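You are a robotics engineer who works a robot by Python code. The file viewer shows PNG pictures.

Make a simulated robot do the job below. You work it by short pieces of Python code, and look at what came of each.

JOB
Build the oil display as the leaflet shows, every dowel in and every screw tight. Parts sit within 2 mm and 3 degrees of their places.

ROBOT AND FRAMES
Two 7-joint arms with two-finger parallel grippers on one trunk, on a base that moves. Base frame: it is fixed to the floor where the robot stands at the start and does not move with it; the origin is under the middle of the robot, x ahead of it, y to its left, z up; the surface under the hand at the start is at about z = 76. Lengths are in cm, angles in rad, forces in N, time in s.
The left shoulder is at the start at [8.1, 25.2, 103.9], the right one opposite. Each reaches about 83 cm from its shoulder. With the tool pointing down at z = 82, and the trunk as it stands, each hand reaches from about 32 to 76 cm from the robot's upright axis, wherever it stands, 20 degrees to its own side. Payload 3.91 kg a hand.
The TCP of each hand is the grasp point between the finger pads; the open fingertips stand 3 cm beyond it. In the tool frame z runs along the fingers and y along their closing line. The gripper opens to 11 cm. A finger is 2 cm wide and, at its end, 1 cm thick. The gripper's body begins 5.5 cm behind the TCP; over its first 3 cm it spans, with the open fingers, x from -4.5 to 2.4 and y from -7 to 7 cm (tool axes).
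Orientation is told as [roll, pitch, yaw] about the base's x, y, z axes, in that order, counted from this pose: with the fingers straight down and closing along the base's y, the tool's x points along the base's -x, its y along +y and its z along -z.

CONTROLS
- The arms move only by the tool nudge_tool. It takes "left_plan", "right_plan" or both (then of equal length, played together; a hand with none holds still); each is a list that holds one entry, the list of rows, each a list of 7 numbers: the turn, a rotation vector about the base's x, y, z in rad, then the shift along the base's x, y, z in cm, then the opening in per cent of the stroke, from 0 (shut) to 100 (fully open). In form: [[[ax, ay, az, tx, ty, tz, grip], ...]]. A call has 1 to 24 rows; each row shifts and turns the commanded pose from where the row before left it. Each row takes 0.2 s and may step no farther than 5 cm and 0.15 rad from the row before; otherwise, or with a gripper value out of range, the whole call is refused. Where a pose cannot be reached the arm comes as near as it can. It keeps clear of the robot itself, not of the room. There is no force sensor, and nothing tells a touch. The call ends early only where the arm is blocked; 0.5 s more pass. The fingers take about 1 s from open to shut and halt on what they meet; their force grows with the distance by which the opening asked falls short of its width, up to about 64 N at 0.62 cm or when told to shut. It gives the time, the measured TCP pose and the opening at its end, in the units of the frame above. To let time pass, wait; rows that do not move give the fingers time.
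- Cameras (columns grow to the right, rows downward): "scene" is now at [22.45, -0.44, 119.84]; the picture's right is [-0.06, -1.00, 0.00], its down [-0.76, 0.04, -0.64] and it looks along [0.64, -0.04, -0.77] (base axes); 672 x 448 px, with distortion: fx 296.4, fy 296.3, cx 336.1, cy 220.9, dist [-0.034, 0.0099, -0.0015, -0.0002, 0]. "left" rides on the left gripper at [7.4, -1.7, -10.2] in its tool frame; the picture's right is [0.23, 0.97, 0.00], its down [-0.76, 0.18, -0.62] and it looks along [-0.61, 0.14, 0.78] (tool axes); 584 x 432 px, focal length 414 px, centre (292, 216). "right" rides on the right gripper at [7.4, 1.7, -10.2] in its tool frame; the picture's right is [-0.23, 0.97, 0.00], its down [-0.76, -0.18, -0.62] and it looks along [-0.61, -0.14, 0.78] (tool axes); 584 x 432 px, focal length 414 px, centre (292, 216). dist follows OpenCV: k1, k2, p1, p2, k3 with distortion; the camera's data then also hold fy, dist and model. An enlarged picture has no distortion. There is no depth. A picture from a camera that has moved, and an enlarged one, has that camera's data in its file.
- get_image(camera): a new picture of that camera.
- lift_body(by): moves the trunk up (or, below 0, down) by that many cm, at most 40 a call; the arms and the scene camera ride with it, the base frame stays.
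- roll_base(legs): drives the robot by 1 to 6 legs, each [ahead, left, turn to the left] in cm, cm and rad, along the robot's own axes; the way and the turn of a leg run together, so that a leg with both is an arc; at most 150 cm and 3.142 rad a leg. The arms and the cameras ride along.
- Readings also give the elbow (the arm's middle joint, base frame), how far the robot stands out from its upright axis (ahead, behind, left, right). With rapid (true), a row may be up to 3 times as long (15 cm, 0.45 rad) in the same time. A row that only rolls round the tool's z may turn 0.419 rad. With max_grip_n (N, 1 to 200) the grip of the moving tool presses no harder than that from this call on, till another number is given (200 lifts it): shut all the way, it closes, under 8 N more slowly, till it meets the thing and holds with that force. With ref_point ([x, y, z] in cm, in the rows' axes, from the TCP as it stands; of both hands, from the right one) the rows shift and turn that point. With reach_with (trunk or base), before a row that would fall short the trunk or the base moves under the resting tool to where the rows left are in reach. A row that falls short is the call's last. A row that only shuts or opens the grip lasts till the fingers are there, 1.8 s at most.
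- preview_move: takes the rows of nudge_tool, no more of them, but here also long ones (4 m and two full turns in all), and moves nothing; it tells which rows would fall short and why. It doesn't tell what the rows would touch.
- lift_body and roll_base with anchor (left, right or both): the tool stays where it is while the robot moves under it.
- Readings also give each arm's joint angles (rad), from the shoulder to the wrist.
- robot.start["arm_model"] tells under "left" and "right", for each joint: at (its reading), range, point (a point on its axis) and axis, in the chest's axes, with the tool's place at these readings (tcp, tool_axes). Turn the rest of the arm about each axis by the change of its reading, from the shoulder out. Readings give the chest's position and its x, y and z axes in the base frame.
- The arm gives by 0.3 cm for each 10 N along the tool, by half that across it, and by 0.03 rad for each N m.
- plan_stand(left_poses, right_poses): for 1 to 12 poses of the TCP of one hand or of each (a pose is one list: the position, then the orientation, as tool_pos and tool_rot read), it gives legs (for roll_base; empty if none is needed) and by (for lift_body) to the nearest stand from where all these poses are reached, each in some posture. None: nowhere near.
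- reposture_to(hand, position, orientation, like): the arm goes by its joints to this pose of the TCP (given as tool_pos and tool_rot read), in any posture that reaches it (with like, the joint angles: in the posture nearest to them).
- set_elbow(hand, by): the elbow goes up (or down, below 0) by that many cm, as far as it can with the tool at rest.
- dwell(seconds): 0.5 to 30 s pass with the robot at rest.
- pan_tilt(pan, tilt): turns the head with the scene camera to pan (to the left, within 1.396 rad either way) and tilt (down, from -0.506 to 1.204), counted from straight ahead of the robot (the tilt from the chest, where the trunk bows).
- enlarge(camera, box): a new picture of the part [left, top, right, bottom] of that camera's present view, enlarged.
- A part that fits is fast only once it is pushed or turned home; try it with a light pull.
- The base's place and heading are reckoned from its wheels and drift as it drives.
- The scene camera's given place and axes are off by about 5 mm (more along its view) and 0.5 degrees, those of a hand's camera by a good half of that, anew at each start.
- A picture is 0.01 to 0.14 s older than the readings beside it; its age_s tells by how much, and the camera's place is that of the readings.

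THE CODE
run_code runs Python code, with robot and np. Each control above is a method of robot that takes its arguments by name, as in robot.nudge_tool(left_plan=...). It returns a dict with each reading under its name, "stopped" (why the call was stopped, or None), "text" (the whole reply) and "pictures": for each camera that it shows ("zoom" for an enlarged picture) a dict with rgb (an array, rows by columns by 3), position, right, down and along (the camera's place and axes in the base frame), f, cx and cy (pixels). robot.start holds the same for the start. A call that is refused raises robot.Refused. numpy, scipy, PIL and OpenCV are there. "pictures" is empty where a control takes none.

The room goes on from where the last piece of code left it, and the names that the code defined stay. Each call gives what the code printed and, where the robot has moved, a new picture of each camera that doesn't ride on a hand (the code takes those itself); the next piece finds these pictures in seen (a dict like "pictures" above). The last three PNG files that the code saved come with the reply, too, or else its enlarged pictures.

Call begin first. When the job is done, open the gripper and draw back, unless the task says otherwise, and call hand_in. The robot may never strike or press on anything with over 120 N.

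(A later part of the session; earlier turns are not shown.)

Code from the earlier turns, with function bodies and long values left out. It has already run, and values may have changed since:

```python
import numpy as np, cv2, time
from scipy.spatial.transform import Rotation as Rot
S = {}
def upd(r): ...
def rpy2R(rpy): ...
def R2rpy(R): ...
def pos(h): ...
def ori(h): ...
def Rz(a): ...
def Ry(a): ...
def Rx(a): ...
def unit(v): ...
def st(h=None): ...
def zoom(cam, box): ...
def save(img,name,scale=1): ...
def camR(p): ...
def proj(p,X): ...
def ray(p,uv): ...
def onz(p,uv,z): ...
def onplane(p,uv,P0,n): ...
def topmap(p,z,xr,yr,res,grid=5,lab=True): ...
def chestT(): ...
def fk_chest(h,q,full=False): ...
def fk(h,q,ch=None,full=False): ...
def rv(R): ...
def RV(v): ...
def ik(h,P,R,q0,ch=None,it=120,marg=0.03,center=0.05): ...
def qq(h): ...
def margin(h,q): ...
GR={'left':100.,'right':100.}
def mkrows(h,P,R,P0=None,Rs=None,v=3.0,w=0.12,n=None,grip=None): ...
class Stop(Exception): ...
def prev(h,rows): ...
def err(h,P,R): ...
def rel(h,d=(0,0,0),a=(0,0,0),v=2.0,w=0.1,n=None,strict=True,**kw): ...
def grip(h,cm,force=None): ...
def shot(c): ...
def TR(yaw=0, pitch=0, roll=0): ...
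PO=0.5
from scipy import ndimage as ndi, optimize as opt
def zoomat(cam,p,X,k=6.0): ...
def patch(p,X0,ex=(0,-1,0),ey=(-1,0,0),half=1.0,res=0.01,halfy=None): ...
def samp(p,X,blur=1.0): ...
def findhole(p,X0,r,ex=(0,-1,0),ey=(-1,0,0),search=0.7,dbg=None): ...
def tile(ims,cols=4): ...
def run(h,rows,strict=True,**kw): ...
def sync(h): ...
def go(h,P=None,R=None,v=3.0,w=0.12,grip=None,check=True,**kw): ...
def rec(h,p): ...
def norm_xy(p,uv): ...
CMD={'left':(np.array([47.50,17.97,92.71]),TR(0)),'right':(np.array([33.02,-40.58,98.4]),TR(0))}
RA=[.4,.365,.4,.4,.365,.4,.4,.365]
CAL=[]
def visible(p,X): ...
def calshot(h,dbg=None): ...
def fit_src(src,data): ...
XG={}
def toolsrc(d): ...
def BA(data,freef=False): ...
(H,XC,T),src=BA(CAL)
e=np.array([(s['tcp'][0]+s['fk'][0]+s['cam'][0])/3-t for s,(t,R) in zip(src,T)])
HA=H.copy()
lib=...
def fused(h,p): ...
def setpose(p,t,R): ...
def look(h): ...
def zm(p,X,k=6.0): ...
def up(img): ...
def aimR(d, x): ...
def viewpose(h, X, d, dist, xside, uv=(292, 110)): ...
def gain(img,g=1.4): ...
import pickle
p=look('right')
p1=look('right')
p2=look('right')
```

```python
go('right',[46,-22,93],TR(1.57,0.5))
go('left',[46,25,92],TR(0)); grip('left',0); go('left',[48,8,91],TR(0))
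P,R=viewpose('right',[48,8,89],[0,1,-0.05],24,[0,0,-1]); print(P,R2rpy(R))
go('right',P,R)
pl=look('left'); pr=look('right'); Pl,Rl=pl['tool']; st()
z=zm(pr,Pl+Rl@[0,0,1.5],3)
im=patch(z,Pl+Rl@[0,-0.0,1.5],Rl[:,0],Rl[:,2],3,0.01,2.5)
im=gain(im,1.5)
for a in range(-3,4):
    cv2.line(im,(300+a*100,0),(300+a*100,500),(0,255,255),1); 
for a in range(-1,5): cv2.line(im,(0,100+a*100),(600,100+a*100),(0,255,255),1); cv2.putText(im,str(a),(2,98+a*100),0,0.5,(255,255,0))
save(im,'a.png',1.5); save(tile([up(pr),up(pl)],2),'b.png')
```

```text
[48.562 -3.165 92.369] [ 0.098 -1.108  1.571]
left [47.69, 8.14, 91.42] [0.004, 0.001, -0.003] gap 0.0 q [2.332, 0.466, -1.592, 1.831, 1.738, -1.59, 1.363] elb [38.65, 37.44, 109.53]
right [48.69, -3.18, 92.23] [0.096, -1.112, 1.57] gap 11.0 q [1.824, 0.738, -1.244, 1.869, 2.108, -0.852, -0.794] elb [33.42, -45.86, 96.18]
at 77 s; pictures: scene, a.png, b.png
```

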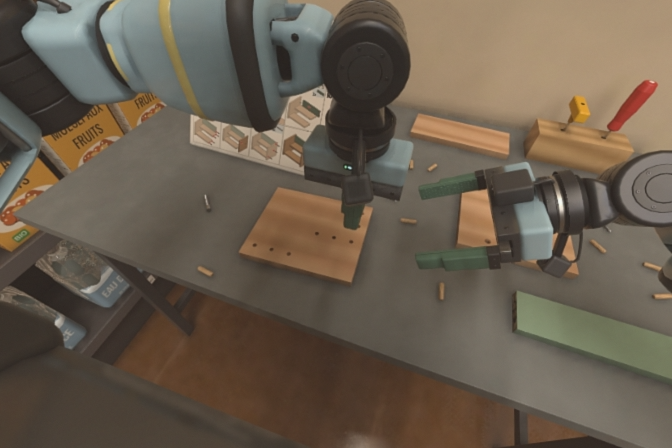

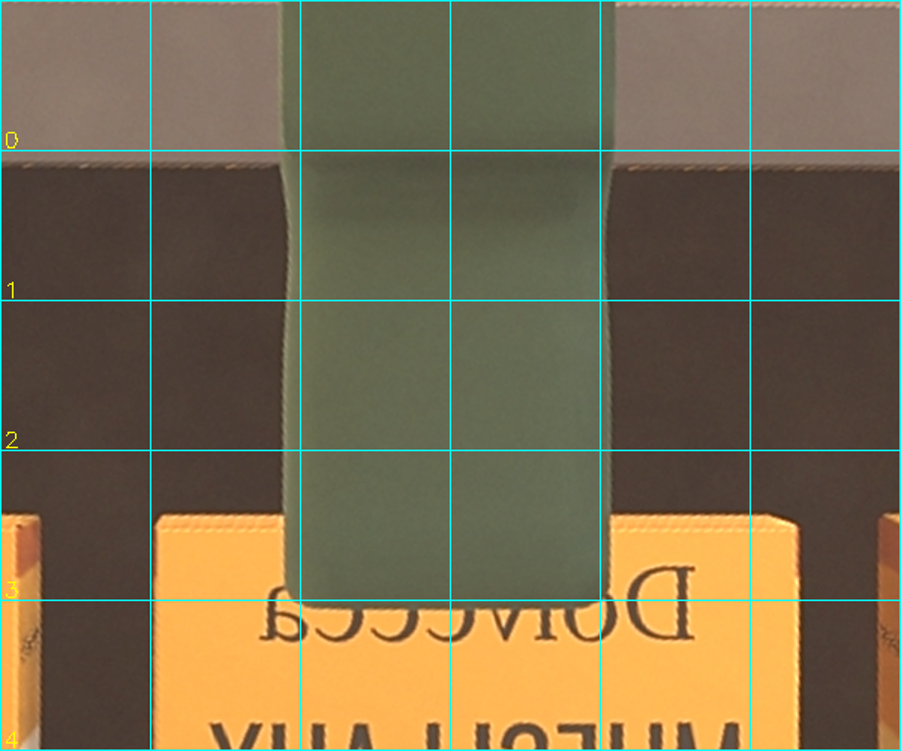

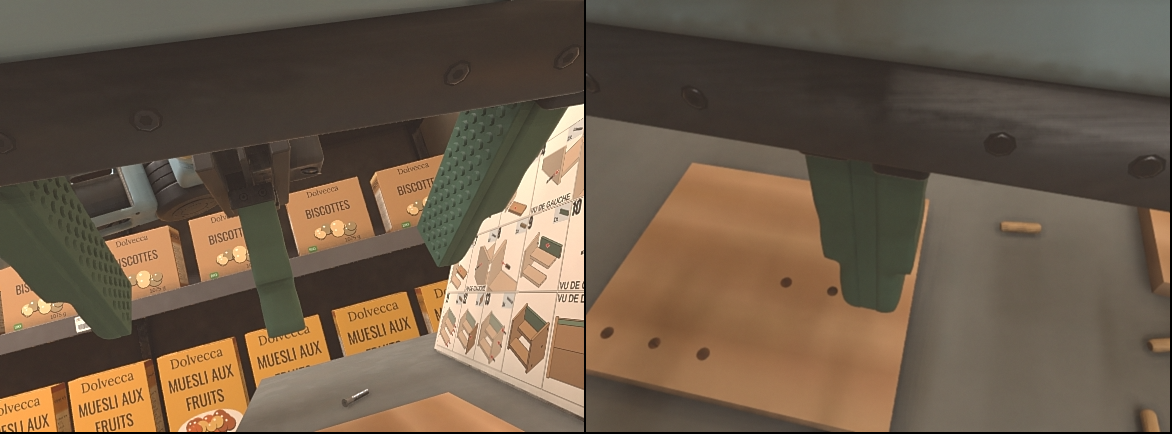

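```python
lib = r'''
def pnp(p,pts,obs,prior=True):
    t0=p['position']; Rc0=camR(p); pts=np.array(pts); obs=np.array(obs)
    def res(x):
        c=(pts-(t0+x[3:]))@(RV(x[:3])@Rc0)
        return np.r_[((c[:,:2]/c[:,2:]-obs)/0.00008).ravel(),x[:3]/0.002,x[3:]/0.3]
    f=opt.least_squares(res,np.zeros(6)); 
    return t0+f.x[3:],RV(f.x[:3])@Rc0,np.abs(f.fun[:-6]).max()*0.00008,f.x
def locate(h,holes=None,radii=None,idx=None,verbose=False,dbg=None,ex=(0,-1,0),ey=(-1,0,0)):
    holes=HA if holes is None else holes; radii=RA if radii is None else radii
    p=look(h); pts=[];obs=[];used=[]
    for i in (idx if idx is not None else range(len(holes))):
        if h!='scene' and not visible(p,holes[i]): continue
        z=zm(p,holes[i]); f=findhole(z,holes[i],radii[i],search=0.6 if h!='scene' else 1.2,dbg=dbg,ex=ex,ey=ey)
        if f and f['q']>0.8 and abs(f['r']-radii[i])<0.03: pts.append(holes[i]); obs.append(norm_xy(z,f['uv'])); used.append(i)
    p['used']=used
    if len(used)>=1:
        t,R,e,x=pnp(p,pts,obs); setpose(p,t,R)
        if h!='scene': Rt=R@XC[h][1].T; p['tool']=(t-Rt@XC[h][0],Rt)
        if verbose: print('locate',h,used,'res %.5f'%e,x)
    else: print('locate: no holes',h)
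    return p
'''
open('lib6.py','w').write(lib); exec(lib)
go('right',[48,-18,93],TR(1.57,0.8))
grip('left',11)
def rep(tag):
    p=locate('left'); P,R=p['tool']; print(tag,p['used'],'true-cmd',P-CMD['left'][0],rv(R@CMD['left'][1].T),'t',S['time']); return P
rep('now')
go('left',[47,14,86],TR(0.1,0.1)); rep('arrive')
upd(robot.dwell(seconds=1)); rep('dwell')
upd(robot.dwell(seconds=2)); rep('dwell')
for d in [(0.05,0,0),(0.05,0,0),(0,0.05,0),(0,-0.1,0),(-0.1,0,0),(0,0,-0.2),(0,0,-1),(0,0,1)]:
    rel('left',d); rep(d)
```

```text
now [0, 1, 2, 3, 4, 5, 6, 7] true-cmd [-0.203  0.108  0.322] [ 0.003  0.002 -0.001] t 80.1
arrive [0, 1, 2, 3, 4, 5, 6, 7] true-cmd [-0.074  0.179  0.241] [-0.    -0.001 -0.005] t 81.4
dwell [0, 1, 2, 3, 4, 5, 6, 7] true-cmd [-0.075  0.193  0.232] [-0.    -0.001 -0.006] t 82.4
dwell [0, 1, 2, 3, 4, 5, 6, 7] true-cmd [-0.076  0.191  0.228] [-0.    -0.001 -0.006] t 84.4
(0.05, 0, 0) [0, 1, 2, 3, 4, 5, 6, 7] true-cmd [-0.127  0.193  0.137] [-0.    -0.001 -0.006] t 84.9
(0.05, 0, 0) [0, 1, 2, 3, 4, 5, 6, 7] true-cmd [-0.06   0.126  0.035] [-0.    -0.001 -0.006] t 85.4
(0, 0.05, 0) [0, 1, 2, 3, 4, 5, 6, 7] true-cmd [-0.072  0.16   0.023] [-0.    -0.001 -0.005] t 85.8
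(0, -0.1, 0) [0, 1, 2, 3, 4, 5, 6, 7] true-cmd [-0.148  0.151  0.028] [-0.    -0.001 -0.006] t 86.3
(-0.1, 0, 0) [0, 1, 2, 3, 4, 5, 6, 7] true-cmd [-0.133  0.113  0.022] [-0.    -0.001 -0.005] t 86.8
(0, 0, -0.2) [0, 1, 2, 3, 4, 5, 6, 7] true-cmd [-0.029  0.146  0.021] [-0.    -0.001 -0.006] t 87.3
(0, 0, -1) [0, 1, 2, 3, 4, 5, 6] true-cmd [-0.119  0.111 -0.09 ] [-0.001  0.    -0.005] t 87.9
(0, 0, 1) [0, 1, 2, 3, 4, 5, 6, 7] true-cmd [-0.247  0.179 -0.009] [-0.    -0.002 -0.005] t 88.6
at 89 s; pictures: scene, 425_zoom.png, 426_zoom.png, 427_zoom.png
```

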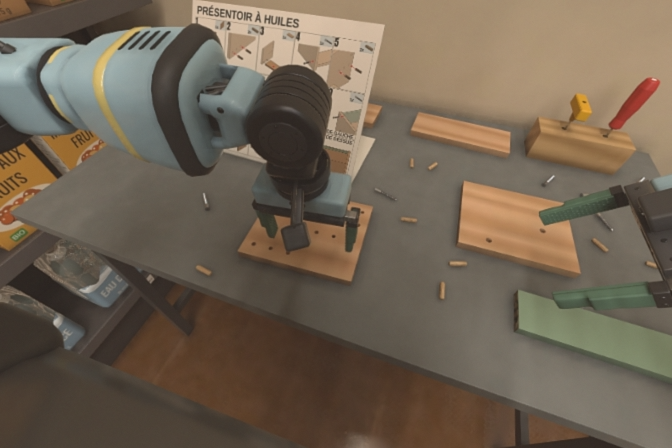

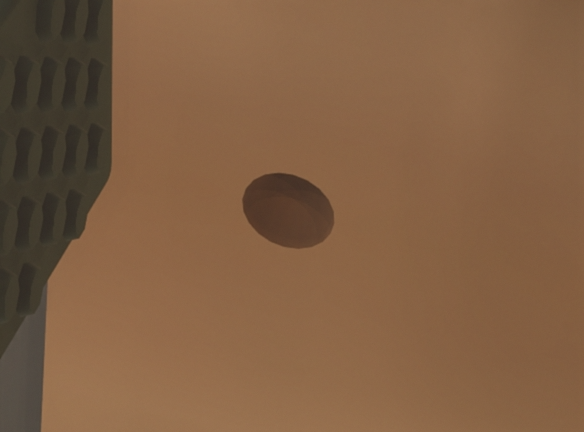

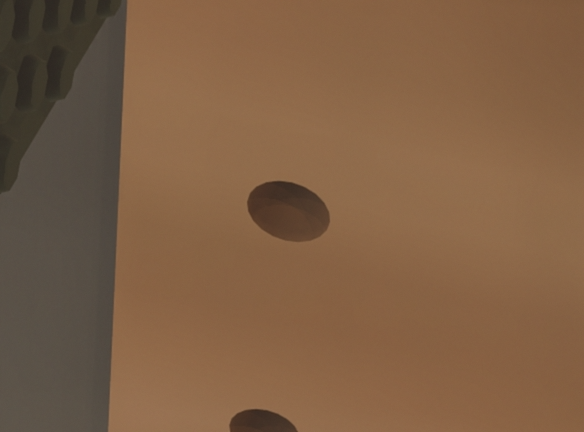

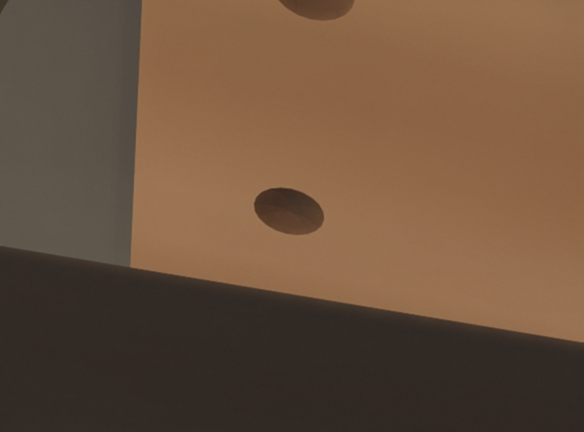

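```python
def rep(tag):
    p=locate('left',idx=[0,2,3,5,6]); P,R=p['tool']; print(tag,len(p['used']),'true-cmd',P-CMD['left'][0],rv(R@CMD['left'][1].T),'q',qq('left')); return P
for d in [(0,0,0)]*3+[(0,0,-0.25)]*5+[(0.05,0,-0.2)]*2+[(0,0.05,-0.2)]*2+[(-0.1,-0.1,-0.2)]+[(0.04,0,0)]*5:
    rel('left',d); rep(d)
save(np.zeros((8,8,3),np.uint8),'n.png')
```

```text
(0, 0, 0) 5 true-cmd [-0.232  0.133  0.009] [-0.    -0.001 -0.005] q [ 2.295  0.665 -1.691  2.049  1.548 -1.48   1.478]
(0, 0, 0) 5 true-cmd [-0.226  0.13   0.004] [-0.    -0.001 -0.005] q [ 2.295  0.663 -1.691  2.049  1.548 -1.478  1.478]
(0, 0, 0) 5 true-cmd [-0.229  0.126  0.   ] [-0.    -0.001 -0.005] q [ 2.295  0.663 -1.691  2.049  1.548 -1.478  1.478]
(0, 0, -0.25) 5 true-cmd [-0.169  0.243  0.039] [-0.    -0.001 -0.006] q [ 2.292  0.667 -1.693  2.047  1.543 -1.477  1.475]
(0, 0, -0.25) 5 true-cmd [-0.23   0.122  0.074] [-0.    -0.001 -0.005] q [ 2.288  0.663 -1.695  2.049  1.538 -1.475  1.48 ]
(0, 0, -0.25) 5 true-cmd [-0.238  0.122  0.115] [-0.001 -0.    -0.005] q [ 2.283  0.663 -1.698  2.049  1.534 -1.471  1.48 ]
(0, 0, -0.25) 5 true-cmd [-0.244  0.12   0.052] [-0.001 -0.    -0.005] q [ 2.278  0.663 -1.7    2.049  1.525 -1.468  1.482]
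(0, 0, -0.25) 5 true-cmd [-0.241  0.118  0.003] [-0.001 -0.001 -0.006] q [ 2.272  0.663 -1.703  2.049  1.518 -1.464  1.484]
(0.05, 0, -0.2) 5 true-cmd [-0.194  0.146  0.001] [-0.    -0.001 -0.006] q [ 2.269  0.663 -1.705  2.046  1.513 -1.461  1.48 ]
(0.05, 0, -0.2) 5 true-cmd [-0.13   0.07   0.099] [-0.    -0.001 -0.006] q [ 2.265  0.66  -1.707  2.04   1.513 -1.461  1.478]
(0, 0.05, -0.2) 5 true-cmd [-0.058  0.194  0.031] [-0.001  0.    -0.006] q [ 2.26   0.663 -1.709  2.04   1.506 -1.457  1.475]
(0, 0.05, -0.2) 5 true-cmd [-0.082  0.151  0.015] [-0.     0.    -0.005] q [ 2.257  0.663 -1.71   2.04   1.501 -1.454  1.477]
(-0.1, -0.1, -0.2) 5 true-cmd [-0.177  0.197 -0.001] [-0.    -0.001 -0.005] q [ 2.253  0.663 -1.714  2.047  1.496 -1.452  1.484]
(0.04, 0, 0) 5 true-cmd [-0.151  0.149 -0.047] [-0.    -0.001 -0.006] q [ 2.251  0.661 -1.714  2.044  1.494 -1.452  1.482]
(0.04, 0, 0) 5 true-cmd [-0.189  0.149 -0.037] [-0.    -0.001 -0.006] q [ 2.251  0.661 -1.712  2.044  1.496 -1.452  1.482]
(0.04, 0, 0) 5 true-cmd [-0.133  0.184 -0.028] [-0.    -0.001 -0.006] q [ 2.251  0.661 -1.712  2.04   1.496 -1.452  1.478]
(0.04, 0, 0) 5 true-cmd [-0.174  0.185 -0.032] [-0.    -0.001 -0.006] q [ 2.251  0.661 -1.712  2.04   1.496 -1.452  1.478]
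(0.04, 0, 0) 5 true-cmd [-0.089  0.117 -0.04 ] [-0.    -0.001 -0.006] q [ 2.251  0.66  -1.712  2.035  1.496 -1.452  1.477]
at 97 s; pictures: scene, n.png
```

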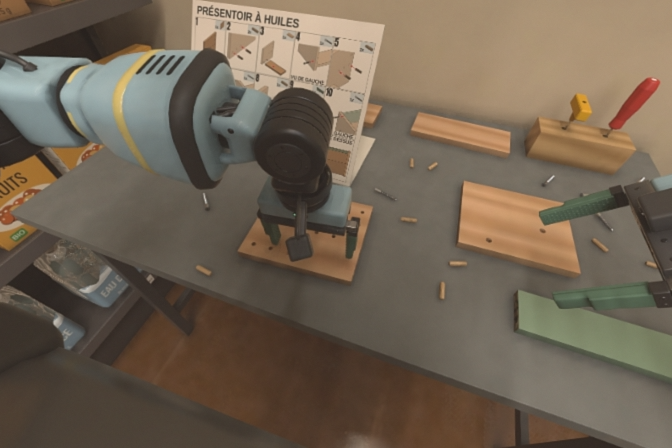

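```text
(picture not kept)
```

```python
lib = r'''
def handboxes(h,T=None,gap=None,m=0.15):
    P,R=T or (pos(h),ori(h)); g=(S[h+'_finger_gap'] if gap is None else gap)/2
    B=[]
    for s in (1,-1):
        for z0,z1,t in((0.2,3.05,1.15),(-5.5,0.6,1.9)):
            ys=sorted([s*(g-m),s*(g+t+m)]); B.append((P,R,np.array([-1.05-m,ys[0],z0-m]),np.array([1.05+m,ys[1],z1+m])))
    B.append((P,R,np.array([-4.5,-7.3,-12]),np.array([2.55,7.3,-5.3])))
    return B
def occl(C,X,boxes):
    X=np.asarray(X,float).reshape(-1,3); o=np.zeros(len(X),bool)
    for t,R,lo,hi in boxes:
        c=(C-t)@R; d=(X-C)@R; d=np.where(np.abs(d)<1e-9,1e-9,d)
        t1=(lo-c)/d; t2=(hi-c)/d
        tn=np.minimum(t1,t2).max(1); tf=np.maximum(t1,t2).min(1)
        o|=(tn<tf)&(tn<1)&(tf>0)
    return o
def blurred(p,b):
    key='_b%g'%b
    if key not in p: p[key]=cv2.GaussianBlur(p['rgb'].astype(np.float32),(0,0),b)
    return p[key]
def find_edge(p,A,B,search,step=0.15,boxes=(),trim=0.15,minpts=4,blur=1.3,pref=0.35):
    # search in cm; returns 3D rays of found edge points (a straight line is fitted first by voting)
    L=np.linalg.norm(B-A); n=max(4,int((L-2*trim)/step)); s=np.linspace(trim/L,1-trim/L,n); X=A+s[:,None]*(B-A)
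    dep=(X-p['position'])@p['along']; ok=dep>2
    if ok.sum()<minpts: return None
    X=X[ok];s=s[ok];dep=dep[ok]
    uv=proj(p,X); Hh,W=p['rgb'].shape[:2]; sp=search*p['f']/dep
    ok=(uv[:,0]>4)&(uv[:,0]<W-4)&(uv[:,1]>4)&(uv[:,1]<Hh-4)&~occl(p['position'],X,boxes)
    if ok.sum()<minpts: return None
    uv=uv[ok];s=s[ok];sp=max(sp[ok].mean(),2.5)
    if np.linalg.norm(uv[-1]-uv[0])<4: return None
    tg=unit(uv[-1]-uv[0]); nm=np.array([-tg[1],tg[0]])
    o=np.arange(-np.ceil(sp),np.ceil(sp)+0.1,0.5); Q=uv[:,None,:]+o[None,:,None]*nm-PO; im=blurred(p,blur)
    val=np.stack([ndi.map_coordinates(im[...,c],[Q[...,1],Q[...,0]],order=1,mode='nearest') for c in range(3)],-1)
    G=np.gradient(val,axis=1); g=np.linalg.norm(G,axis=2); gs=np.sqrt(g)
    N=len(o); tt=np.linspace(-1,1,len(s)); best=(-1,0,0); ii=np.arange(len(s))
    for sl in np.arange(-int(N*0.25),int(N*0.25)+1,max(1,N//60)):
        idx=np.arange(N)[None,:]+np.round(sl*tt).astype(int)[:,None]
        sc=(np.where((idx>=0)&(idx<N),gs[ii[:,None],np.clip(idx,0,N-1)],0)).mean(0)*(1-pref*(o/o[-1])**2)
        k=sc.argmax()
        if sc[k]>best[0]: best=(sc[k],k,sl)
    k0=best[1]+np.round(best[2]*tt).astype(int); out=[];st_=[]
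    for i in ii:
        a=max(k0[i]-4,0); b=min(k0[i]+5,N)
        if b-a<5: continue
        k=a+g[i,a:b].argmax()
        if k<=a or k>=b-1: continue
        den=g[i,k-1]-2*g[i,k]+g[i,k+1]; dk=0.5*(g[i,k-1]-g[i,k+1])/den if den<0 else 0
        q=uv[i]+(o[k]+dk*0.5)*nm
        if g[i,k]>0.35 and 3<q[0]<W-3 and 3<q[1]<Hh-3: out.append(q); st_.append(g[i,k])
    if len(out)<max(minpts,0.4*len(s)): return None
    out=np.array(out); return out,ray(p,out),np.array(st_)
def boxsegs(t,R,lo,hi,C):
    c=(C-t)@R; segs={}
    for ax in range(3):
        a,b=[k for k in range(3) if k!=ax]
        for sa in (0,1):
            for sb in (0,1):
                P=np.zeros(3); P[a]=(lo,hi)[sa][a]; P[b]=(lo,hi)[sb][b]
                va=(c[a]-P[a])*(2*sa-1); vb=(c[b]-P[b])*(2*sb-1)
                A=P.copy(); A[ax]=lo[ax]; B=P.copy(); B[ax]=hi[ax]
                segs[(ax,sa,sb)]=(t+R@A,t+R@B,max(va,vb)>0.0,va,vb)
    return segs
def fit_segs(segfn,x0,pics,searches=(0.5,0.15,0.08),prior=None,boxes=(),step=0.15,dbg=None,verbose=True,sig=0.01,trim=0.15):
    x=np.array(x0,float)
    for se in searches:
        obs=[]
        for p in pics:
            for key,sg in segfn(x,p).items():
                if not sg[2]: continue
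                e=find_edge(p,sg[0],sg[1],se,step,boxes,trim=trim)
                if e is not None: obs.append((p,key,e))
        def res(x):
            o=[]; cache={}
            for p,key,e in obs:
                if id(p) not in cache: cache[id(p)]=segfn(x,p)
                A,B=cache[id(p)][key][:2]; C=p['position']; n=unit(np.cross(A-C,B-C))
                o.append((e[1]@n)*np.linalg.norm((A+B)/2-C)/sig)
            return np.concatenate(o) if o else np.zeros(0)
        sc=max(1,se/0.1)
        def full(x):
            r=res(x); r=np.sign(r)*sc*np.sqrt(np.log1p((r/sc)**2))*0.5
            return np.r_[r,prior(x) if prior else []]
        f=opt.least_squares(full,x,x_scale=0.01,max_nfev=60); x=f.x
    r=res(x)*sig
    if verbose: print('fit: segs',len(obs),'pts',len(r),'med %.4f inl %.2f'%(np.median(np.abs(r)),(np.abs(r)<0.03).mean()))
    if dbg is not None:
        for p in pics:
            im=gain(p,1.3)
            for key,sg in segfn(x,p).items():
                if sg[2]:
                    Xs=np.linspace(sg[0],sg[1],60); Xs=Xs[((Xs-p['position'])@p['along'])>2]
                    if len(Xs)>1: cv2.polylines(im,[np.round(np.clip(proj(p,Xs)-PO,-5000,5000)*16).astype(np.int32)],False,(0,255,255),1,cv2.LINE_AA,4)
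            for pp,key,e in obs:
                if pp is p:
                    for q in e[0][::2]: cv2.circle(im,(int(q[0]),int(q[1])),1,(255,0,255),-1)
            dbg.append(im)
    fit_segs.obs=obs; fit_segs.r=r; fit_segs.J=f.jac
    return x
def allhands(*pics):
    T={p['cam']:p['tool'] for p in pics if 'tool' in p}
    return handboxes('left',T.get('left'))+handboxes('right',T.get('right'))
'''
open('lib7.py','w').write(lib); exec(lib)
# frame of panel A: x = v (front->back), y = w (bottom->top), z = u (inner face at z=0, up), origin at screw hole of lower shelf
ev=unit(HA[2]-HA[0]+HA[5]-HA[3]); RAw=np.stack([ev,np.cross([0,0,1],ev),[0,0,1]],1); tA=HA[1].copy()
hA=(HA-tA)@RAw; print(hA)
go('left',[49,14,93],TR(0)); pa=locate('left',verbose=True); bx=allhands(pa)
cs=[tA+RAw@c for c in ([-5,-2.2,0],[15,-2.2,0],[15,15,0],[-5,15,0])]
pics=[zm(pa,c,3) for c in cs]
def sf(x,p):
    s=boxsegs(tA,RAw,np.array([x[0],x[2],-1.6]),np.array([x[1],x[3],0]),p['position'])
    return {k:v for k,v in s.items() if k[0]!=2 and k[2]==1}
dbg=[]; x=fit_segs(sf,[-5,15,-2.2,15],pics,boxes=bx,dbg=dbg); print(x); save(tile(dbg,2),'a.png')
```

```text
[[-3.2    0.     0.   ]
 [ 0.     0.     0.   ]
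 [ 3.2   -0.     0.   ]
 [ 6.4    5.601  0.   ]
 [ 9.6    5.601  0.   ]
 [12.801  5.601  0.   ]
 [13.201  9.402  0.   ]
 [13.201 12.703  0.   ]]
locate left [0, 1, 2, 3, 4, 5, 6, 7] res 0.00002 [ 0.001 -0.    -0.001 -0.014 -0.005  0.002]
fit: segs 7 pts 297 med 0.0010 inl 1.00
[-5.204 14.805 -2.204 14.806]
at 98 s; pictures: scene, a.png
```

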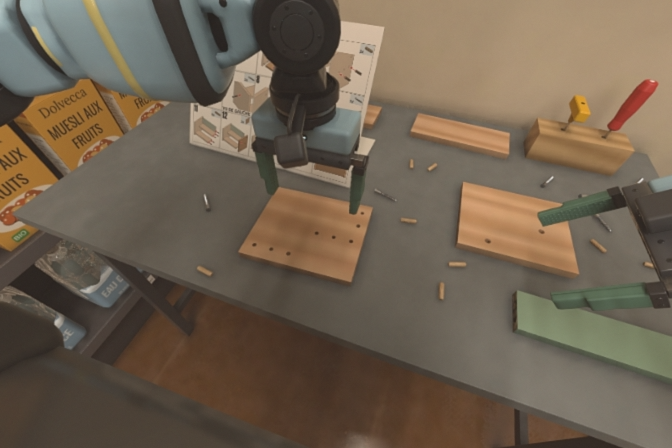

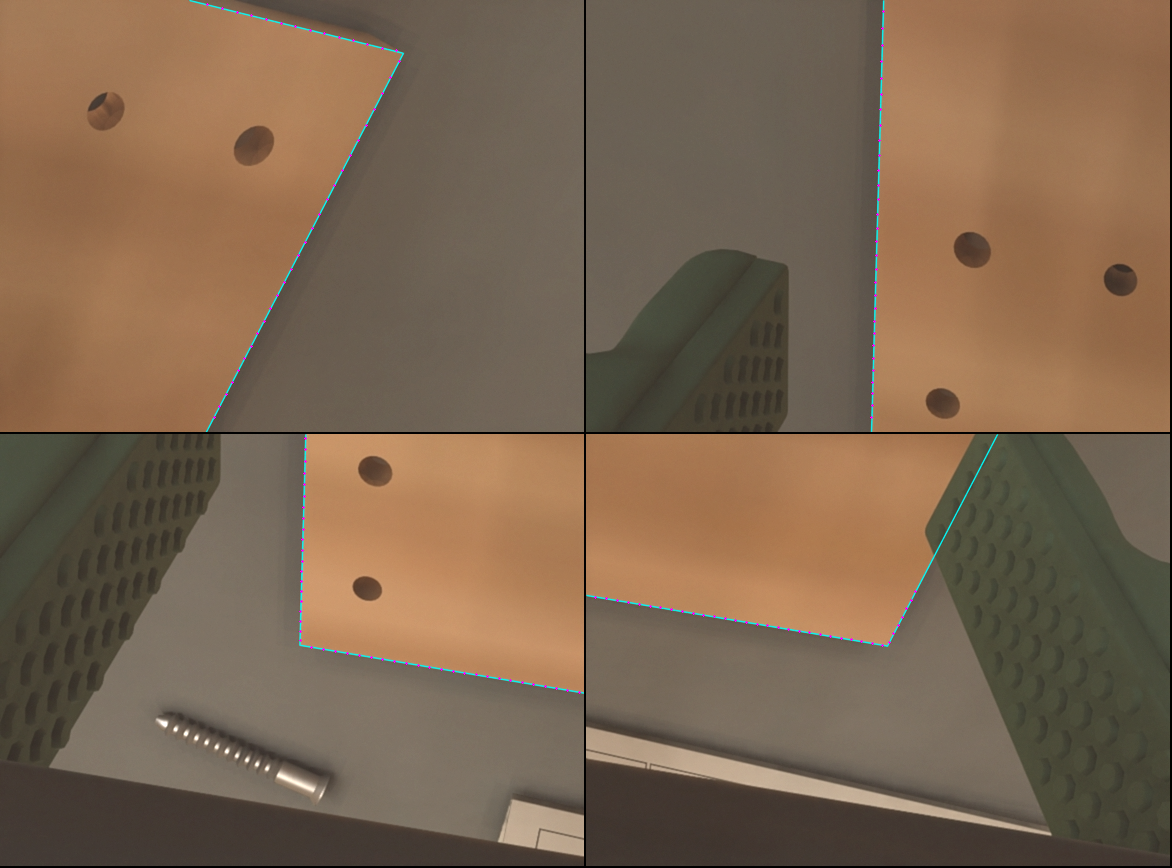

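```python
lib = r'''
ZT=76.02
def blob(p,X,z,kind='dowel',half=3.2,dbg=None):
    res=0.01; X=np.array([X[0],X[1],z]); im=patch(p,X,(0,-1,0),(-1,0,0),half,res); f=cv2.GaussianBlur(im.astype(np.float32),(0,0),1.5)
    ch=(f[...,0]-f[...,2])/(f[...,0]+f[...,2]+5); valid=f.sum(2)>20
    bg=np.median(ch[valid]); m=(ch>bg+0.09)&valid&(f[...,0]>f[...,1]*1.08)&(f[...,0]>0.7*np.median(f[...,0][valid]))
    m=cv2.morphologyEx(m.astype(np.uint8),cv2.MORPH_OPEN,np.ones((7,7),np.uint8))
    n,lab,stt,cen=cv2.connectedComponentsWithStats(m); c0=half/res
    cand=[k for k in range(1,n) if 0.9<stt[k,4]*res*res<5]
    if not cand: 
        if dbg is not None: dbg.append(im)
        return None
    k=min(cand,key=lambda k:np.hypot(*(cen[k]-c0))); yy,xx=np.nonzero(lab==k)
    Q=np.c_[-(yy-c0)*res,-(xx-c0)*res]; c=Q.mean(0); w,V=np.linalg.eigh(np.cov(Q.T)); d=V[:,1]
    a=(Q-c)@d; b=(Q-c)@V[:,0]
    if dbg is not None:
        im=gain(im,1.3); cs,_=cv2.findContours((lab==k).astype(np.uint8),0,1); cv2.drawContours(im,cs,-1,(0,255,255),1); dbg.append(im)
    return dict(c=X+np.r_[c,0],d=np.r_[d,0],L=np.ptp(a),W=np.ptp(b))
def toolnow(h):
    return look(h)['tool']
def settle(h,P,R,tol=0.07,n=4,meas=None,wts=(1,1,1),atol=0.006,verbose=False):
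    P=np.array(P,float)
    for k in range(n+1):
        Pm,Rm=(meas or toolnow)(h); d=P-Pm; a=rv(R@Rm.T)
        if verbose: print(' settle',d,a)
        if (np.linalg.norm(d*wts)<tol and np.linalg.norm(a)<atol) or k==n: break
        gk=1.0 if k==0 else 0.7
        run(h,[[*(a*gk),*(d*gk),GR[h]]])
    return d,a
'''
open('lib8.py','w').write(lib); exec(lib)
go('left',[41.5,31.7,86],TR(0))
p=look('left'); z=zm(p,[40.3,31.7,76.4],4); dbg=[]; b=blob(z,[40.3,31.7],76.42,dbg=dbg); print(b)
save(tile([up(z),dbg[0]],2),'a.png')
```

```text
{'c': array([39.889, 30.85 , 76.42 ]), 'd': array([0.153, 0.988, 0.   ]), 'L': np.float64(3.0626157734037904), 'W': np.float64(0.8430342117223188)}
at 100 s; pictures: scene, a.png
```

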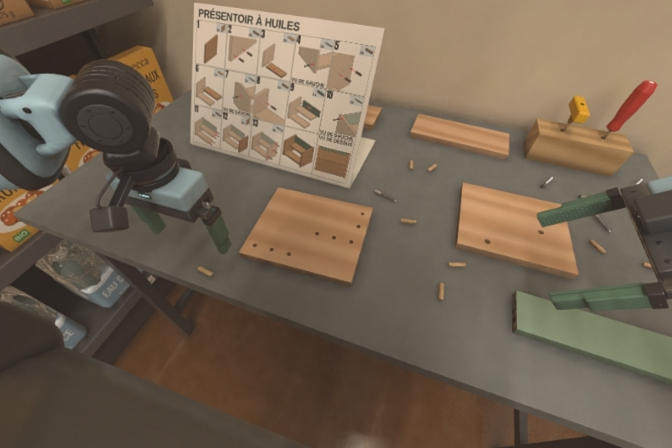

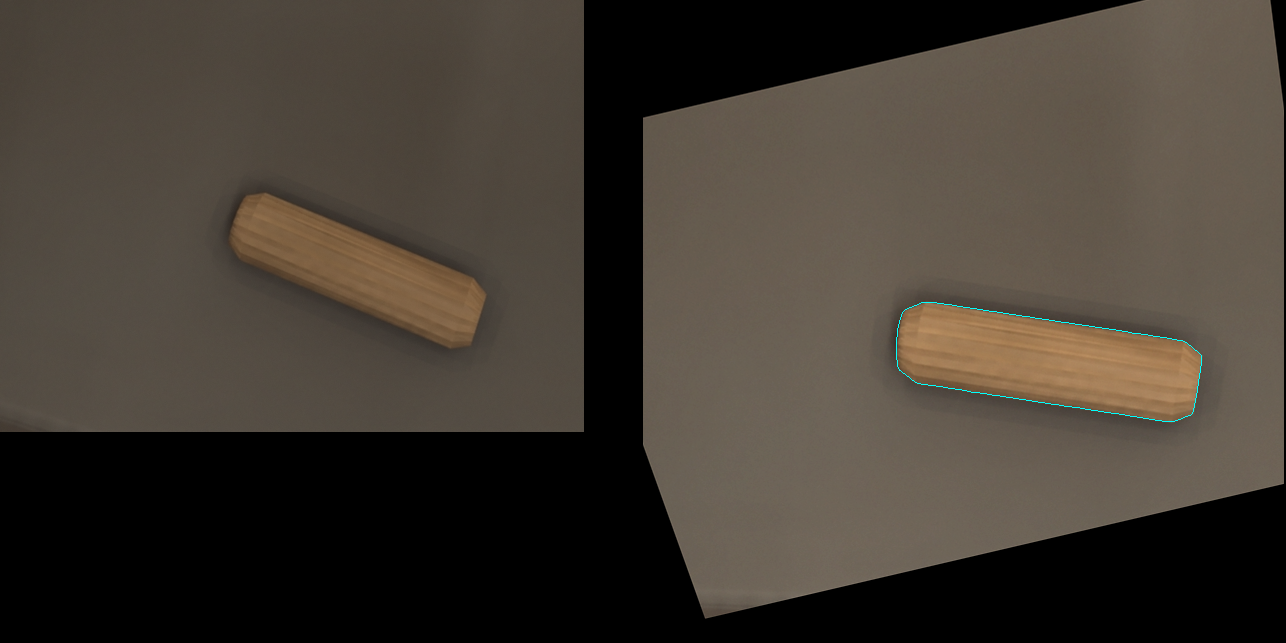

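```python
lib = r'''
def swing_twist(Ra,Rb):
    za,zb=Ra[:,2],Rb[:,2]; c=np.cross(za,zb); s=np.linalg.norm(c); ang=np.arctan2(s,za@zb)
    sw=c/s*ang if s>1e-9 else np.zeros(3)
    M=(RV(sw)@Ra).T@Rb
    return sw,np.arctan2(M[1,0],M[0,0])
def pathrows(h,P0,Ra,P1,Rb,tw=None,v=3.0,w=0.13,n=None,grip=None,ref=None):
    sw,t=swing_twist(Ra,Rb); t=t if tw is None else tw
    ref=np.zeros(3) if ref is None else np.array(ref,float)
    A=P0+Ra@ref; B=np.array(P1)+Rb@ref; ang=np.hypot(np.linalg.norm(sw),t)
    if n is None: n=max(1,int(np.ceil(max((np.linalg.norm(B-A)+ang*np.linalg.norm(ref))/v,ang/w))))
    rows=[]; Pp,Rp=P0,Ra; g=GR[h] if grip is None else grip
    for k in range(1,n+1):
        s=k/n; R=RV(sw*s)@Ra@Rz(t*s); P=A+(B-A)*s-R@ref
        rows.append([*rv(R@Rp.T),*(P-Pp),g]); Pp,Rp=P,R
    return rows
def okrows(t): return 'every row is in reach' in t
def mv(h,P=None,R=None,v=3.0,w=0.13,grip=None,ref=None,long=None,dry=False,**kw):
    P0,Ra=CMD[h]; R=Ra if R is None else R; P=P0 if P is None else np.array(P,float)
    sw,t=swing_twist(Ra,R); alt=t-np.sign(t)*2*np.pi
    opts=[t,alt] if abs(t)>0.9 else [t]
    if long is True: opts=[alt]
    if long is False: opts=[t]
    msgs=[]
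    for tw in opts:
        m=prev(h,pathrows(h,P0,Ra,P,R,tw,n=12,grip=grip,ref=ref)); msgs.append(m)
        if okrows(m):
            if dry: return True
            run(h,pathrows(h,P0,Ra,P,R,tw,v=v,w=w,grip=grip,ref=ref),**kw); return err(h,P,R)
    if dry: return False
    raise Stop(' | '.join(msgs))
def chain(h,poses,tws=None):
    # preview a chain of poses from the present command
    P0,Ra=CMD[h]; rows=[]; n=max(2,24//len(poses))
    for k,(P,R) in enumerate(poses):
        sw,t=swing_twist(Ra,R)
        if tws and tws[k]: t=t if np.sign(t)==tws[k] else t-np.sign(t)*2*np.pi
        rows+=pathrows(h,P0,Ra,P,R,t,n=n); P0,Ra=np.array(P,float),R
    return prev(h,rows)
C1=np.array([1.04,0,3.05])
def pickpose(rear,d,al=0.7,off=0.55,clear=0.03):
    # rear: rear end of the lying peg, d: direction toward the end that will go in
    R=TR(np.arctan2(d[1],d[0]),al); c=np.array(rear)+np.array(d)*off; c[2]=ZT+clear-0.03
    return c-R@C1,R
'''
open('lib9.py','w').write(lib); exec(lib)
d=-b['d']; rear=b['c']-1.5*d
Pg,Rg=pickpose(rear,d); print(Pg)
Ri=TR(-1.0+np.pi,-(np.pi/2-0.7))
for s in (1,-1): print(chain('left',[(Pg+[0,0,4],Rg),(Pg,Rg),(Pg+[0,0,10],Rg),(HA[2]+[-1,2,10],Ri),(HA[2]+[-1,2,3],Ri)],[0,0,0,s,0]))
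grip('left',2.4)
mv('left',Pg+[0,0,3]-2*Rg[:,2],Rg); st('left')
p=look('left'); save(up(p),'a.png')
```

```text
[40.213 32.944 79.023]
left hand would fall short: row 16, 17, 18 (row 16: joint 7 at its end (1 is at the shoulder); short by 1.1 cm and 0.244 rad; another posture of the arm reaches the last pose; with reach_with the robot looks for a place from which the rows are in reach)
every row is in reach
left [40.4, 34.35, 83.61] [0.007, -0.698, -1.727] gap 2.46 q [1.922, 1.48, -1.506, 1.963, 2.182, -1.239, -1.408] elb [14.02, 58.25, 102.9]
at 104 s; pictures: scene, a.png
```

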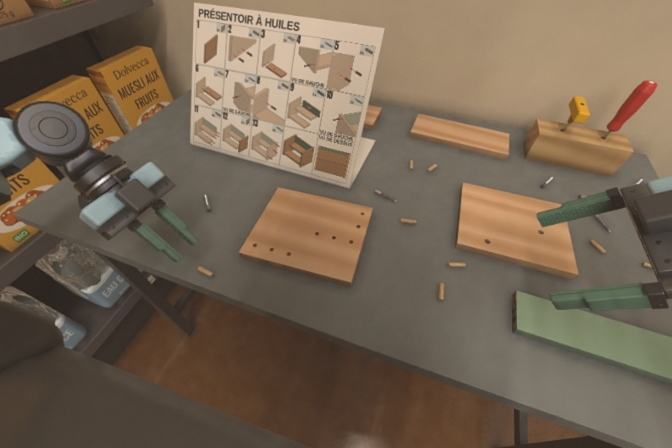

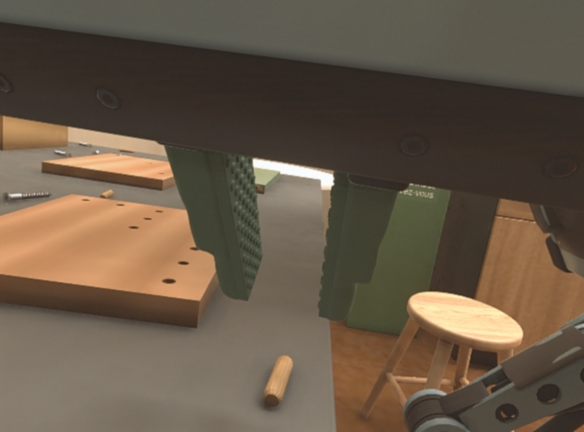

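```python
lib = r'''
DOW=[(-1.5,0.275),(-1.28,0.395),(1.28,0.395),(1.5,0.275)]
def basis(d):
    d=unit(d); a=unit(np.cross(d,[0,0,1] if abs(d[2])<0.9 else [1,0,0])); return a,np.cross(d,a)
_th=np.linspace(0,2*np.pi,48,endpoint=False)
def revpts(c,d,prof):
    a,b=basis(d); ring=np.cos(_th)[:,None]*a+np.sin(_th)[:,None]*b
    return np.concatenate([c+s*unit(d)+r*ring for s,r in prof])
def hull(p,X):
    uv=proj(p,X); i=cv2.convexHull(uv.astype(np.float32),returnPoints=False,clockwise=False).ravel(); return uv[i],X[i]
def hulldist(uvh,q):
    e=np.roll(uvh,-1,0)-uvh; L=np.linalg.norm(e,axis=1); k=L>1e-3; n=np.c_[e[:,1],-e[:,0]][k]/L[k,None]; o=uvh[k]
    if ((uvh.mean(0)-o[0])@n[0])>0: n=-n
    return (q@n.T-(o*n).sum(1)).max(1)
def hull_edges(p,X,search,boxes,keep=None,sp_px=4):
    uvh,Xh=hull(p,X); uv2=np.vstack([uvh,uvh[:1]]); X2=np.vstack([Xh,Xh[:1]])
    L=np.r_[0,np.cumsum(np.linalg.norm(np.diff(uv2,axis=0),axis=1))]; s=np.arange(0,L[-1],max(sp_px,L[-1]/260))
    it=lambda A,s:np.stack([np.interp(s%L[-1],L,A[:,k]) for k in range(A.shape[1])],1)
    uv=it(uv2,s); X3=it(X2,s); tg=it(uv2,s+2)-it(uv2,s-2); tg/=np.linalg.norm(tg,axis=1,keepdims=True); nm=np.c_[tg[:,1],-tg[:,0]]
    if ((uv[0]-uv.mean(0))@nm[0])<0: nm=-nm
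    Hh,W=p['rgb'].shape[:2]; ok=(uv[:,0]>4)&(uv[:,0]<W-4)&(uv[:,1]>4)&(uv[:,1]<Hh-4)&~occl(p['position'],X3,boxes)
    if keep is not None: ok&=keep(X3)
    if ok.sum()<3: return np.zeros((0,2)),1
    uv=uv[ok]; nm=nm[ok]; dep=np.mean((X3-p['position'])@p['along']); sp=max(2.5,search*p['f']/dep)
    o=np.arange(-np.ceil(sp),np.ceil(sp)+.1,0.5); Q=uv[:,None,:]+o[None,:,None]*nm[:,None,:]-PO; im=blurred(p,1.3)
    val=np.stack([ndi.map_coordinates(im[...,c],[Q[...,1],Q[...,0]],order=1,mode='nearest') for c in range(3)],-1)
    G=np.gradient(val,axis=1); g=np.linalg.norm(G,axis=2)
    lv=np.log(val+8); ch=np.gradient(lv[...,0]-lv[...,2],axis=1); g=g+120*np.abs(ch)
    gw=g*(1-0.4*(o/o[-1])**2); k=gw[:,1:-1].argmax(1)+1; i=np.arange(len(k))
    den=g[i,k-1]-2*g[i,k]+g[i,k+1]; dk=np.clip(np.where(den<0,0.5*(g[i,k-1]-g[i,k+1])/np.minimum(den,-1e-9),0),-1,1)
    q=uv+(o[k]+0.5*dk)[:,None]*nm; good=(g[i,k]>0.5)&(k>1)&(k<len(o)-2)
    return q[good],dep/p['f']
def fit_hull(ptsfn,x0,pics,searches=(0.25,0.12,0.06,0.04),prior=None,boxes=(),dbg=None,verbose=True,keep=None,sig=0.01):
    x=np.array(x0,float)
    for se in searches:
        obs=[]
        for p in pics:
            for j,X in enumerate(ptsfn(x,p)):
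                q,sc=hull_edges(p,X,se,boxes,keep)
                if len(q): obs.append((p,j,q,sc))
        def res(x):
            return np.concatenate([hulldist(hull(p,ptsfn(x,p)[j])[0],q)*sc/sig for p,j,q,sc in obs]) if obs else np.zeros(0)
        s_=max(1,se/0.05)
        def full(x):
            r=res(x); r=np.sign(r)*s_*np.sqrt(np.log1p((r/s_)**2))*0.4
            return np.r_[r,prior(x) if prior else []]
        f=opt.least_squares(lambda y:full(x+(y-1)),np.ones(len(x)),diff_step=2e-4,x_scale=0.01,max_nfev=40); x=x+(f.x-1)
    r=res(x)*sig; fit_hull.q=(np.abs(r)<0.02).mean() if len(r) else 0
    if verbose: print('hullfit pts',[len(o[2]) for o in obs],'med %.4f inl %.2f'%(np.median(np.abs(r)),fit_hull.q))
    if dbg is not None:
        for p in pics:
            im=gain(p,1.3)
            for X in ptsfn(x,p): cv2.polylines(im,[np.round((hull(p,X)[0]-PO)*16).astype(np.int32)],True,(0,255,255),1,cv2.LINE_AA,4)
            for pp,j,q,sc in obs:
                if pp is p:
                    for a in q: cv2.circle(im,(int(a[0]),int(a[1])),1,(255,0,255),-1)
            dbg.append(im)
    return x
def fit_dowel(c0,d0,pics,sp=(0.3,0.3,0.3),sa=0.1,boxes=None,dbg=None,prof=None,keep=None,searches=(0.25,0.12,0.06,0.04),verbose=True):
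    prof=prof or DOW; c0=np.array(c0,float); d0=unit(d0); a,b=basis(d0); boxes=allhands(*pics) if boxes is None else boxes
    F=lambda x:(c0+x[0]*d0+x[1]*a+x[2]*b,unit(d0+x[3]*a+x[4]*b))
    x=fit_hull(lambda x,p:[revpts(*F(x),prof)],np.zeros(5),pics,searches,prior=lambda x:x/np.r_[sp,sa,sa],boxes=boxes,dbg=dbg,keep=keep,verbose=verbose)
    return F(x)
'''
open('lib10.py','w').write(lib); exec(lib)
mv('left',Pg+[0,0,0.6],Rg,v=1.5)
print(settle('left',Pg+[0,0,0.6],Rg,verbose=True))
p=look('left'); z=zm(p,b['c'],5); dbg=[]
c,dd=fit_dowel(b['c'],d,[z],sp=(0.05,0.3,0.3),sa=0.01,dbg=dbg); print(c-b['c'],dd-d)
save(up(dbg[0]),'a.png',1.5)
```

```text
settle [ 0.074 -0.244 -0.155] [-0.002  0.004 -0.002]
 settle [-0.059 -0.034  0.147] [ 0.001 -0.005 -0.001]
 settle [ 0.058  0.044 -0.03 ] [ 0.    -0.004 -0.002]
 settle [ 0.016 -0.036 -0.018] [-0.003  0.004  0.006]
 settle [-0.023  0.014 -0.01 ] [ 0.005  0.005 -0.001]
(array([-0.023,  0.014, -0.01 ]), array([ 0.005,  0.005, -0.001]))
hullfit pts [153] med 0.0029 inl 0.97
[-0.004  0.01  -0.018] [ 0.001 -0.    -0.   ]
at 108 s; pictures: scene, a.png
```

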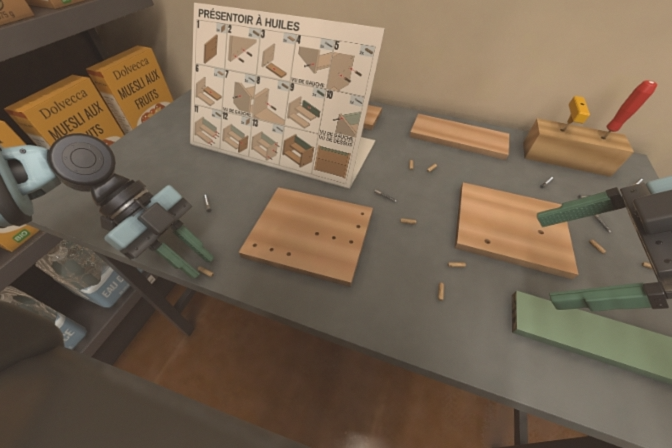

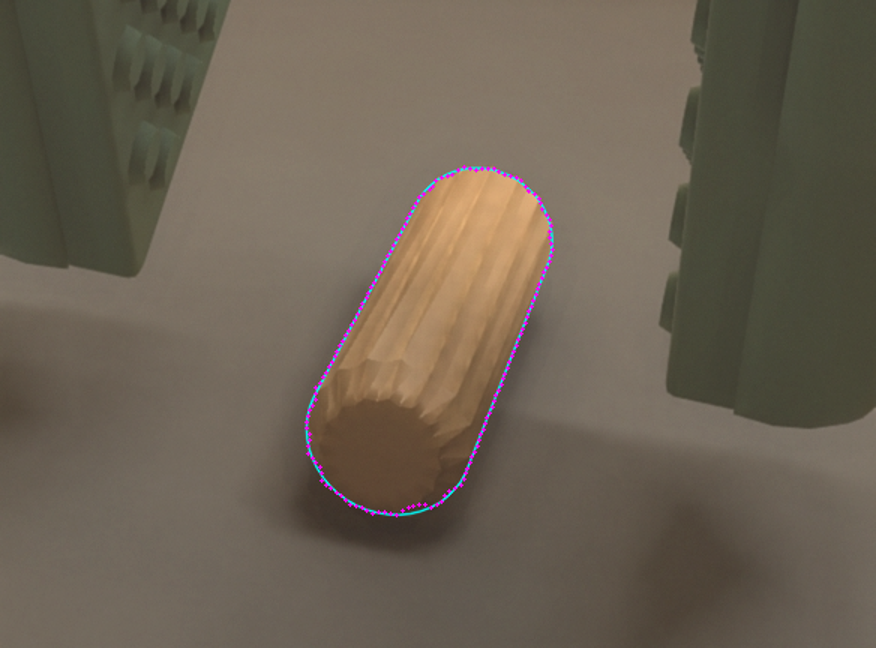

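```python
rel('left',(0,0,-0.6),v=0.3)
print(settle('left',Pg,Rg,tol=0.06,atol=0.012,wts=(0.4,0.4,1),n=3,verbose=True))
print('gap',grip('left',0,25))
p=look('left'); z=zm(p,b['c'],5); dbg=[]
c,dd=fit_dowel(b['c'],d,[z],sp=(0.05,0.3,0.3),sa=0.03,dbg=dbg); P,R=p['tool']; print('in tool',(c-P)@R,dd@R)
HELD={'left':((c-P)@R,dd@R)}
rel('left',(0,0,4),v=1); 
p=look('left'); P,R=p['tool']; z=zm(p,P+R@HELD['left'][0],5)
c,dd=fit_dowel(P+R@HELD['left'][0],R@HELD['left'][1],[z],sp=(0.05,0.3,0.3),sa=0.03,dbg=dbg); print('in tool',(c-P)@R,dd@R)
save(tile([up(i) for i in dbg],2),'a.png'); st('left')
```

```text
settle [-0.017  0.014  0.007] [ 0.007  0.006 -0.001]
(array([-0.017,  0.014,  0.007]), array([ 0.007,  0.006, -0.001]))
gap 0.61
hullfit pts [18] med 0.0062 inl 0.94
in tool [0.024 0.04  3.312] [-0.758 -0.002  0.652]
hullfit pts [20] med 0.0065 inl 1.00
in tool [0.035 0.011 3.327] [-0.757 -0.002  0.653]
left [40.1, 32.93, 82.92] [0.003, -0.708, -1.726] gap 0.61 q [1.871, 1.466, -1.475, 1.991, 2.168, -1.203, -1.381] elb [14.34, 57.98, 102.62]
at 111 s; pictures: scene, a.png
```

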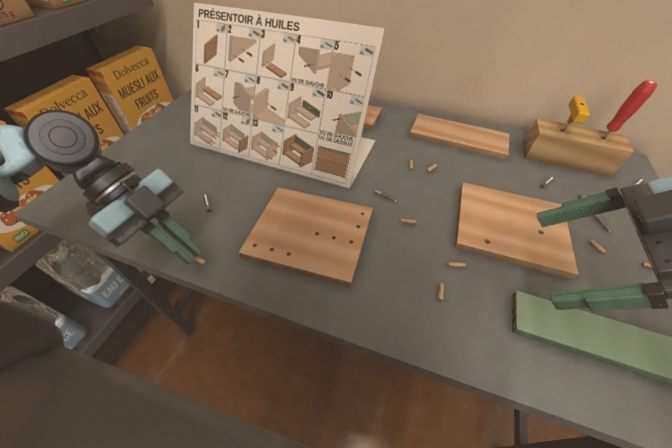

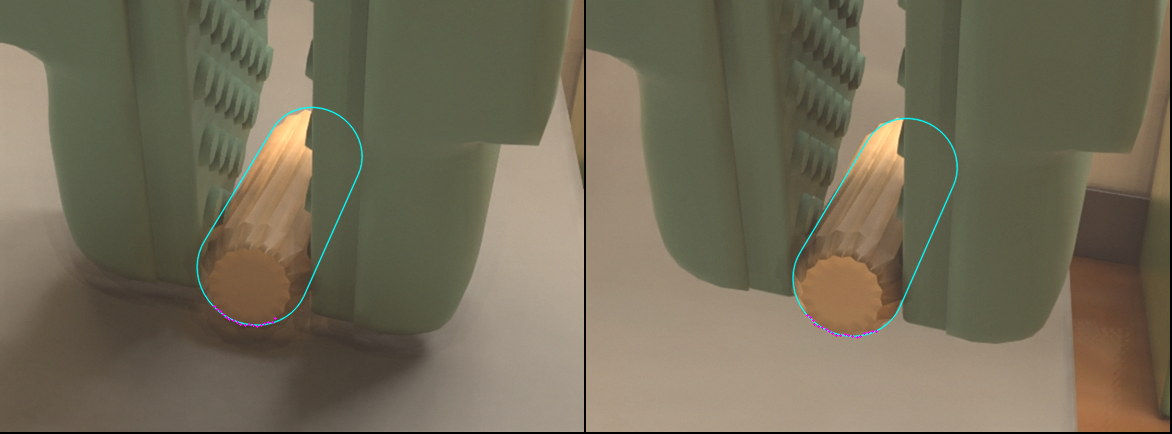

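```python
lib = r'''
def insR(dt,psi,down=(0,0,-1)):
    # orientation with the held peg's axis dt along down, tool pointing to azimuth psi
    return aimR(down,[np.cos(psi),np.sin(psi),0])@aimR(dt,[0,0,1]).T
def pegboxes(h,p=None,m=0.02,gap=0.8):
    return handboxes(h,p['tool'] if p else None,gap,m)
'''
open('lib11.py','w').write(lib); exec(lib)
z=zm(p,P+R@HELD['left'][0],5); dbg=[]
c,dd=fit_dowel(c,dd,[z],sp=(0.05,0.3,0.3),sa=0.03,dbg=dbg,boxes=pegboxes('left',p)); HELD['left']=((c-P)@R,dd@R); print(HELD)
ct,dt=HELD['left']; tip=ct+1.5*dt
Ri=insR(dt,-0.6)
rel('left',(0,0,6))
mv('left',HA[0]+[0,0,9]-Ri@tip,Ri)
mv('left',HA[0]+[0,0,2]-Ri@tip,Ri,v=2); st('left')
Pv,Rv=viewpose('right',HA[0]+[0,0,0.5],[0.0,1,-0.5],27,[0,0,-1],uv=(292,150)); print(Pv,R2rpy(Rv))
print(mv('right',Pv,Rv,dry=True))
p=locate('left',verbose=True); save(tile([up(dbg[0]),p],2),'a.png')
```

```text
hullfit pts [66] med 0.0039 inl 1.00
{'left': (array([0.037, 0.031, 3.333]), array([-0.754,  0.007,  0.657]))}
left [44.24, 26.58, 83.16] [-0.009, 0.859, 2.532] gap 0.61 q [1.623, 1.489, -1.368, 2.45, 0.789, -0.635, -2.478] elb [13.04, 57.91, 101.5]
[46.922 13.023 85.91 ] [ 0.124 -0.605  1.571]
True
locate left [1, 2] res 0.00001 [ 0.     0.    -0.001 -0.081  0.05  -0.081]
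at 117 s; pictures: scene, a.png
```

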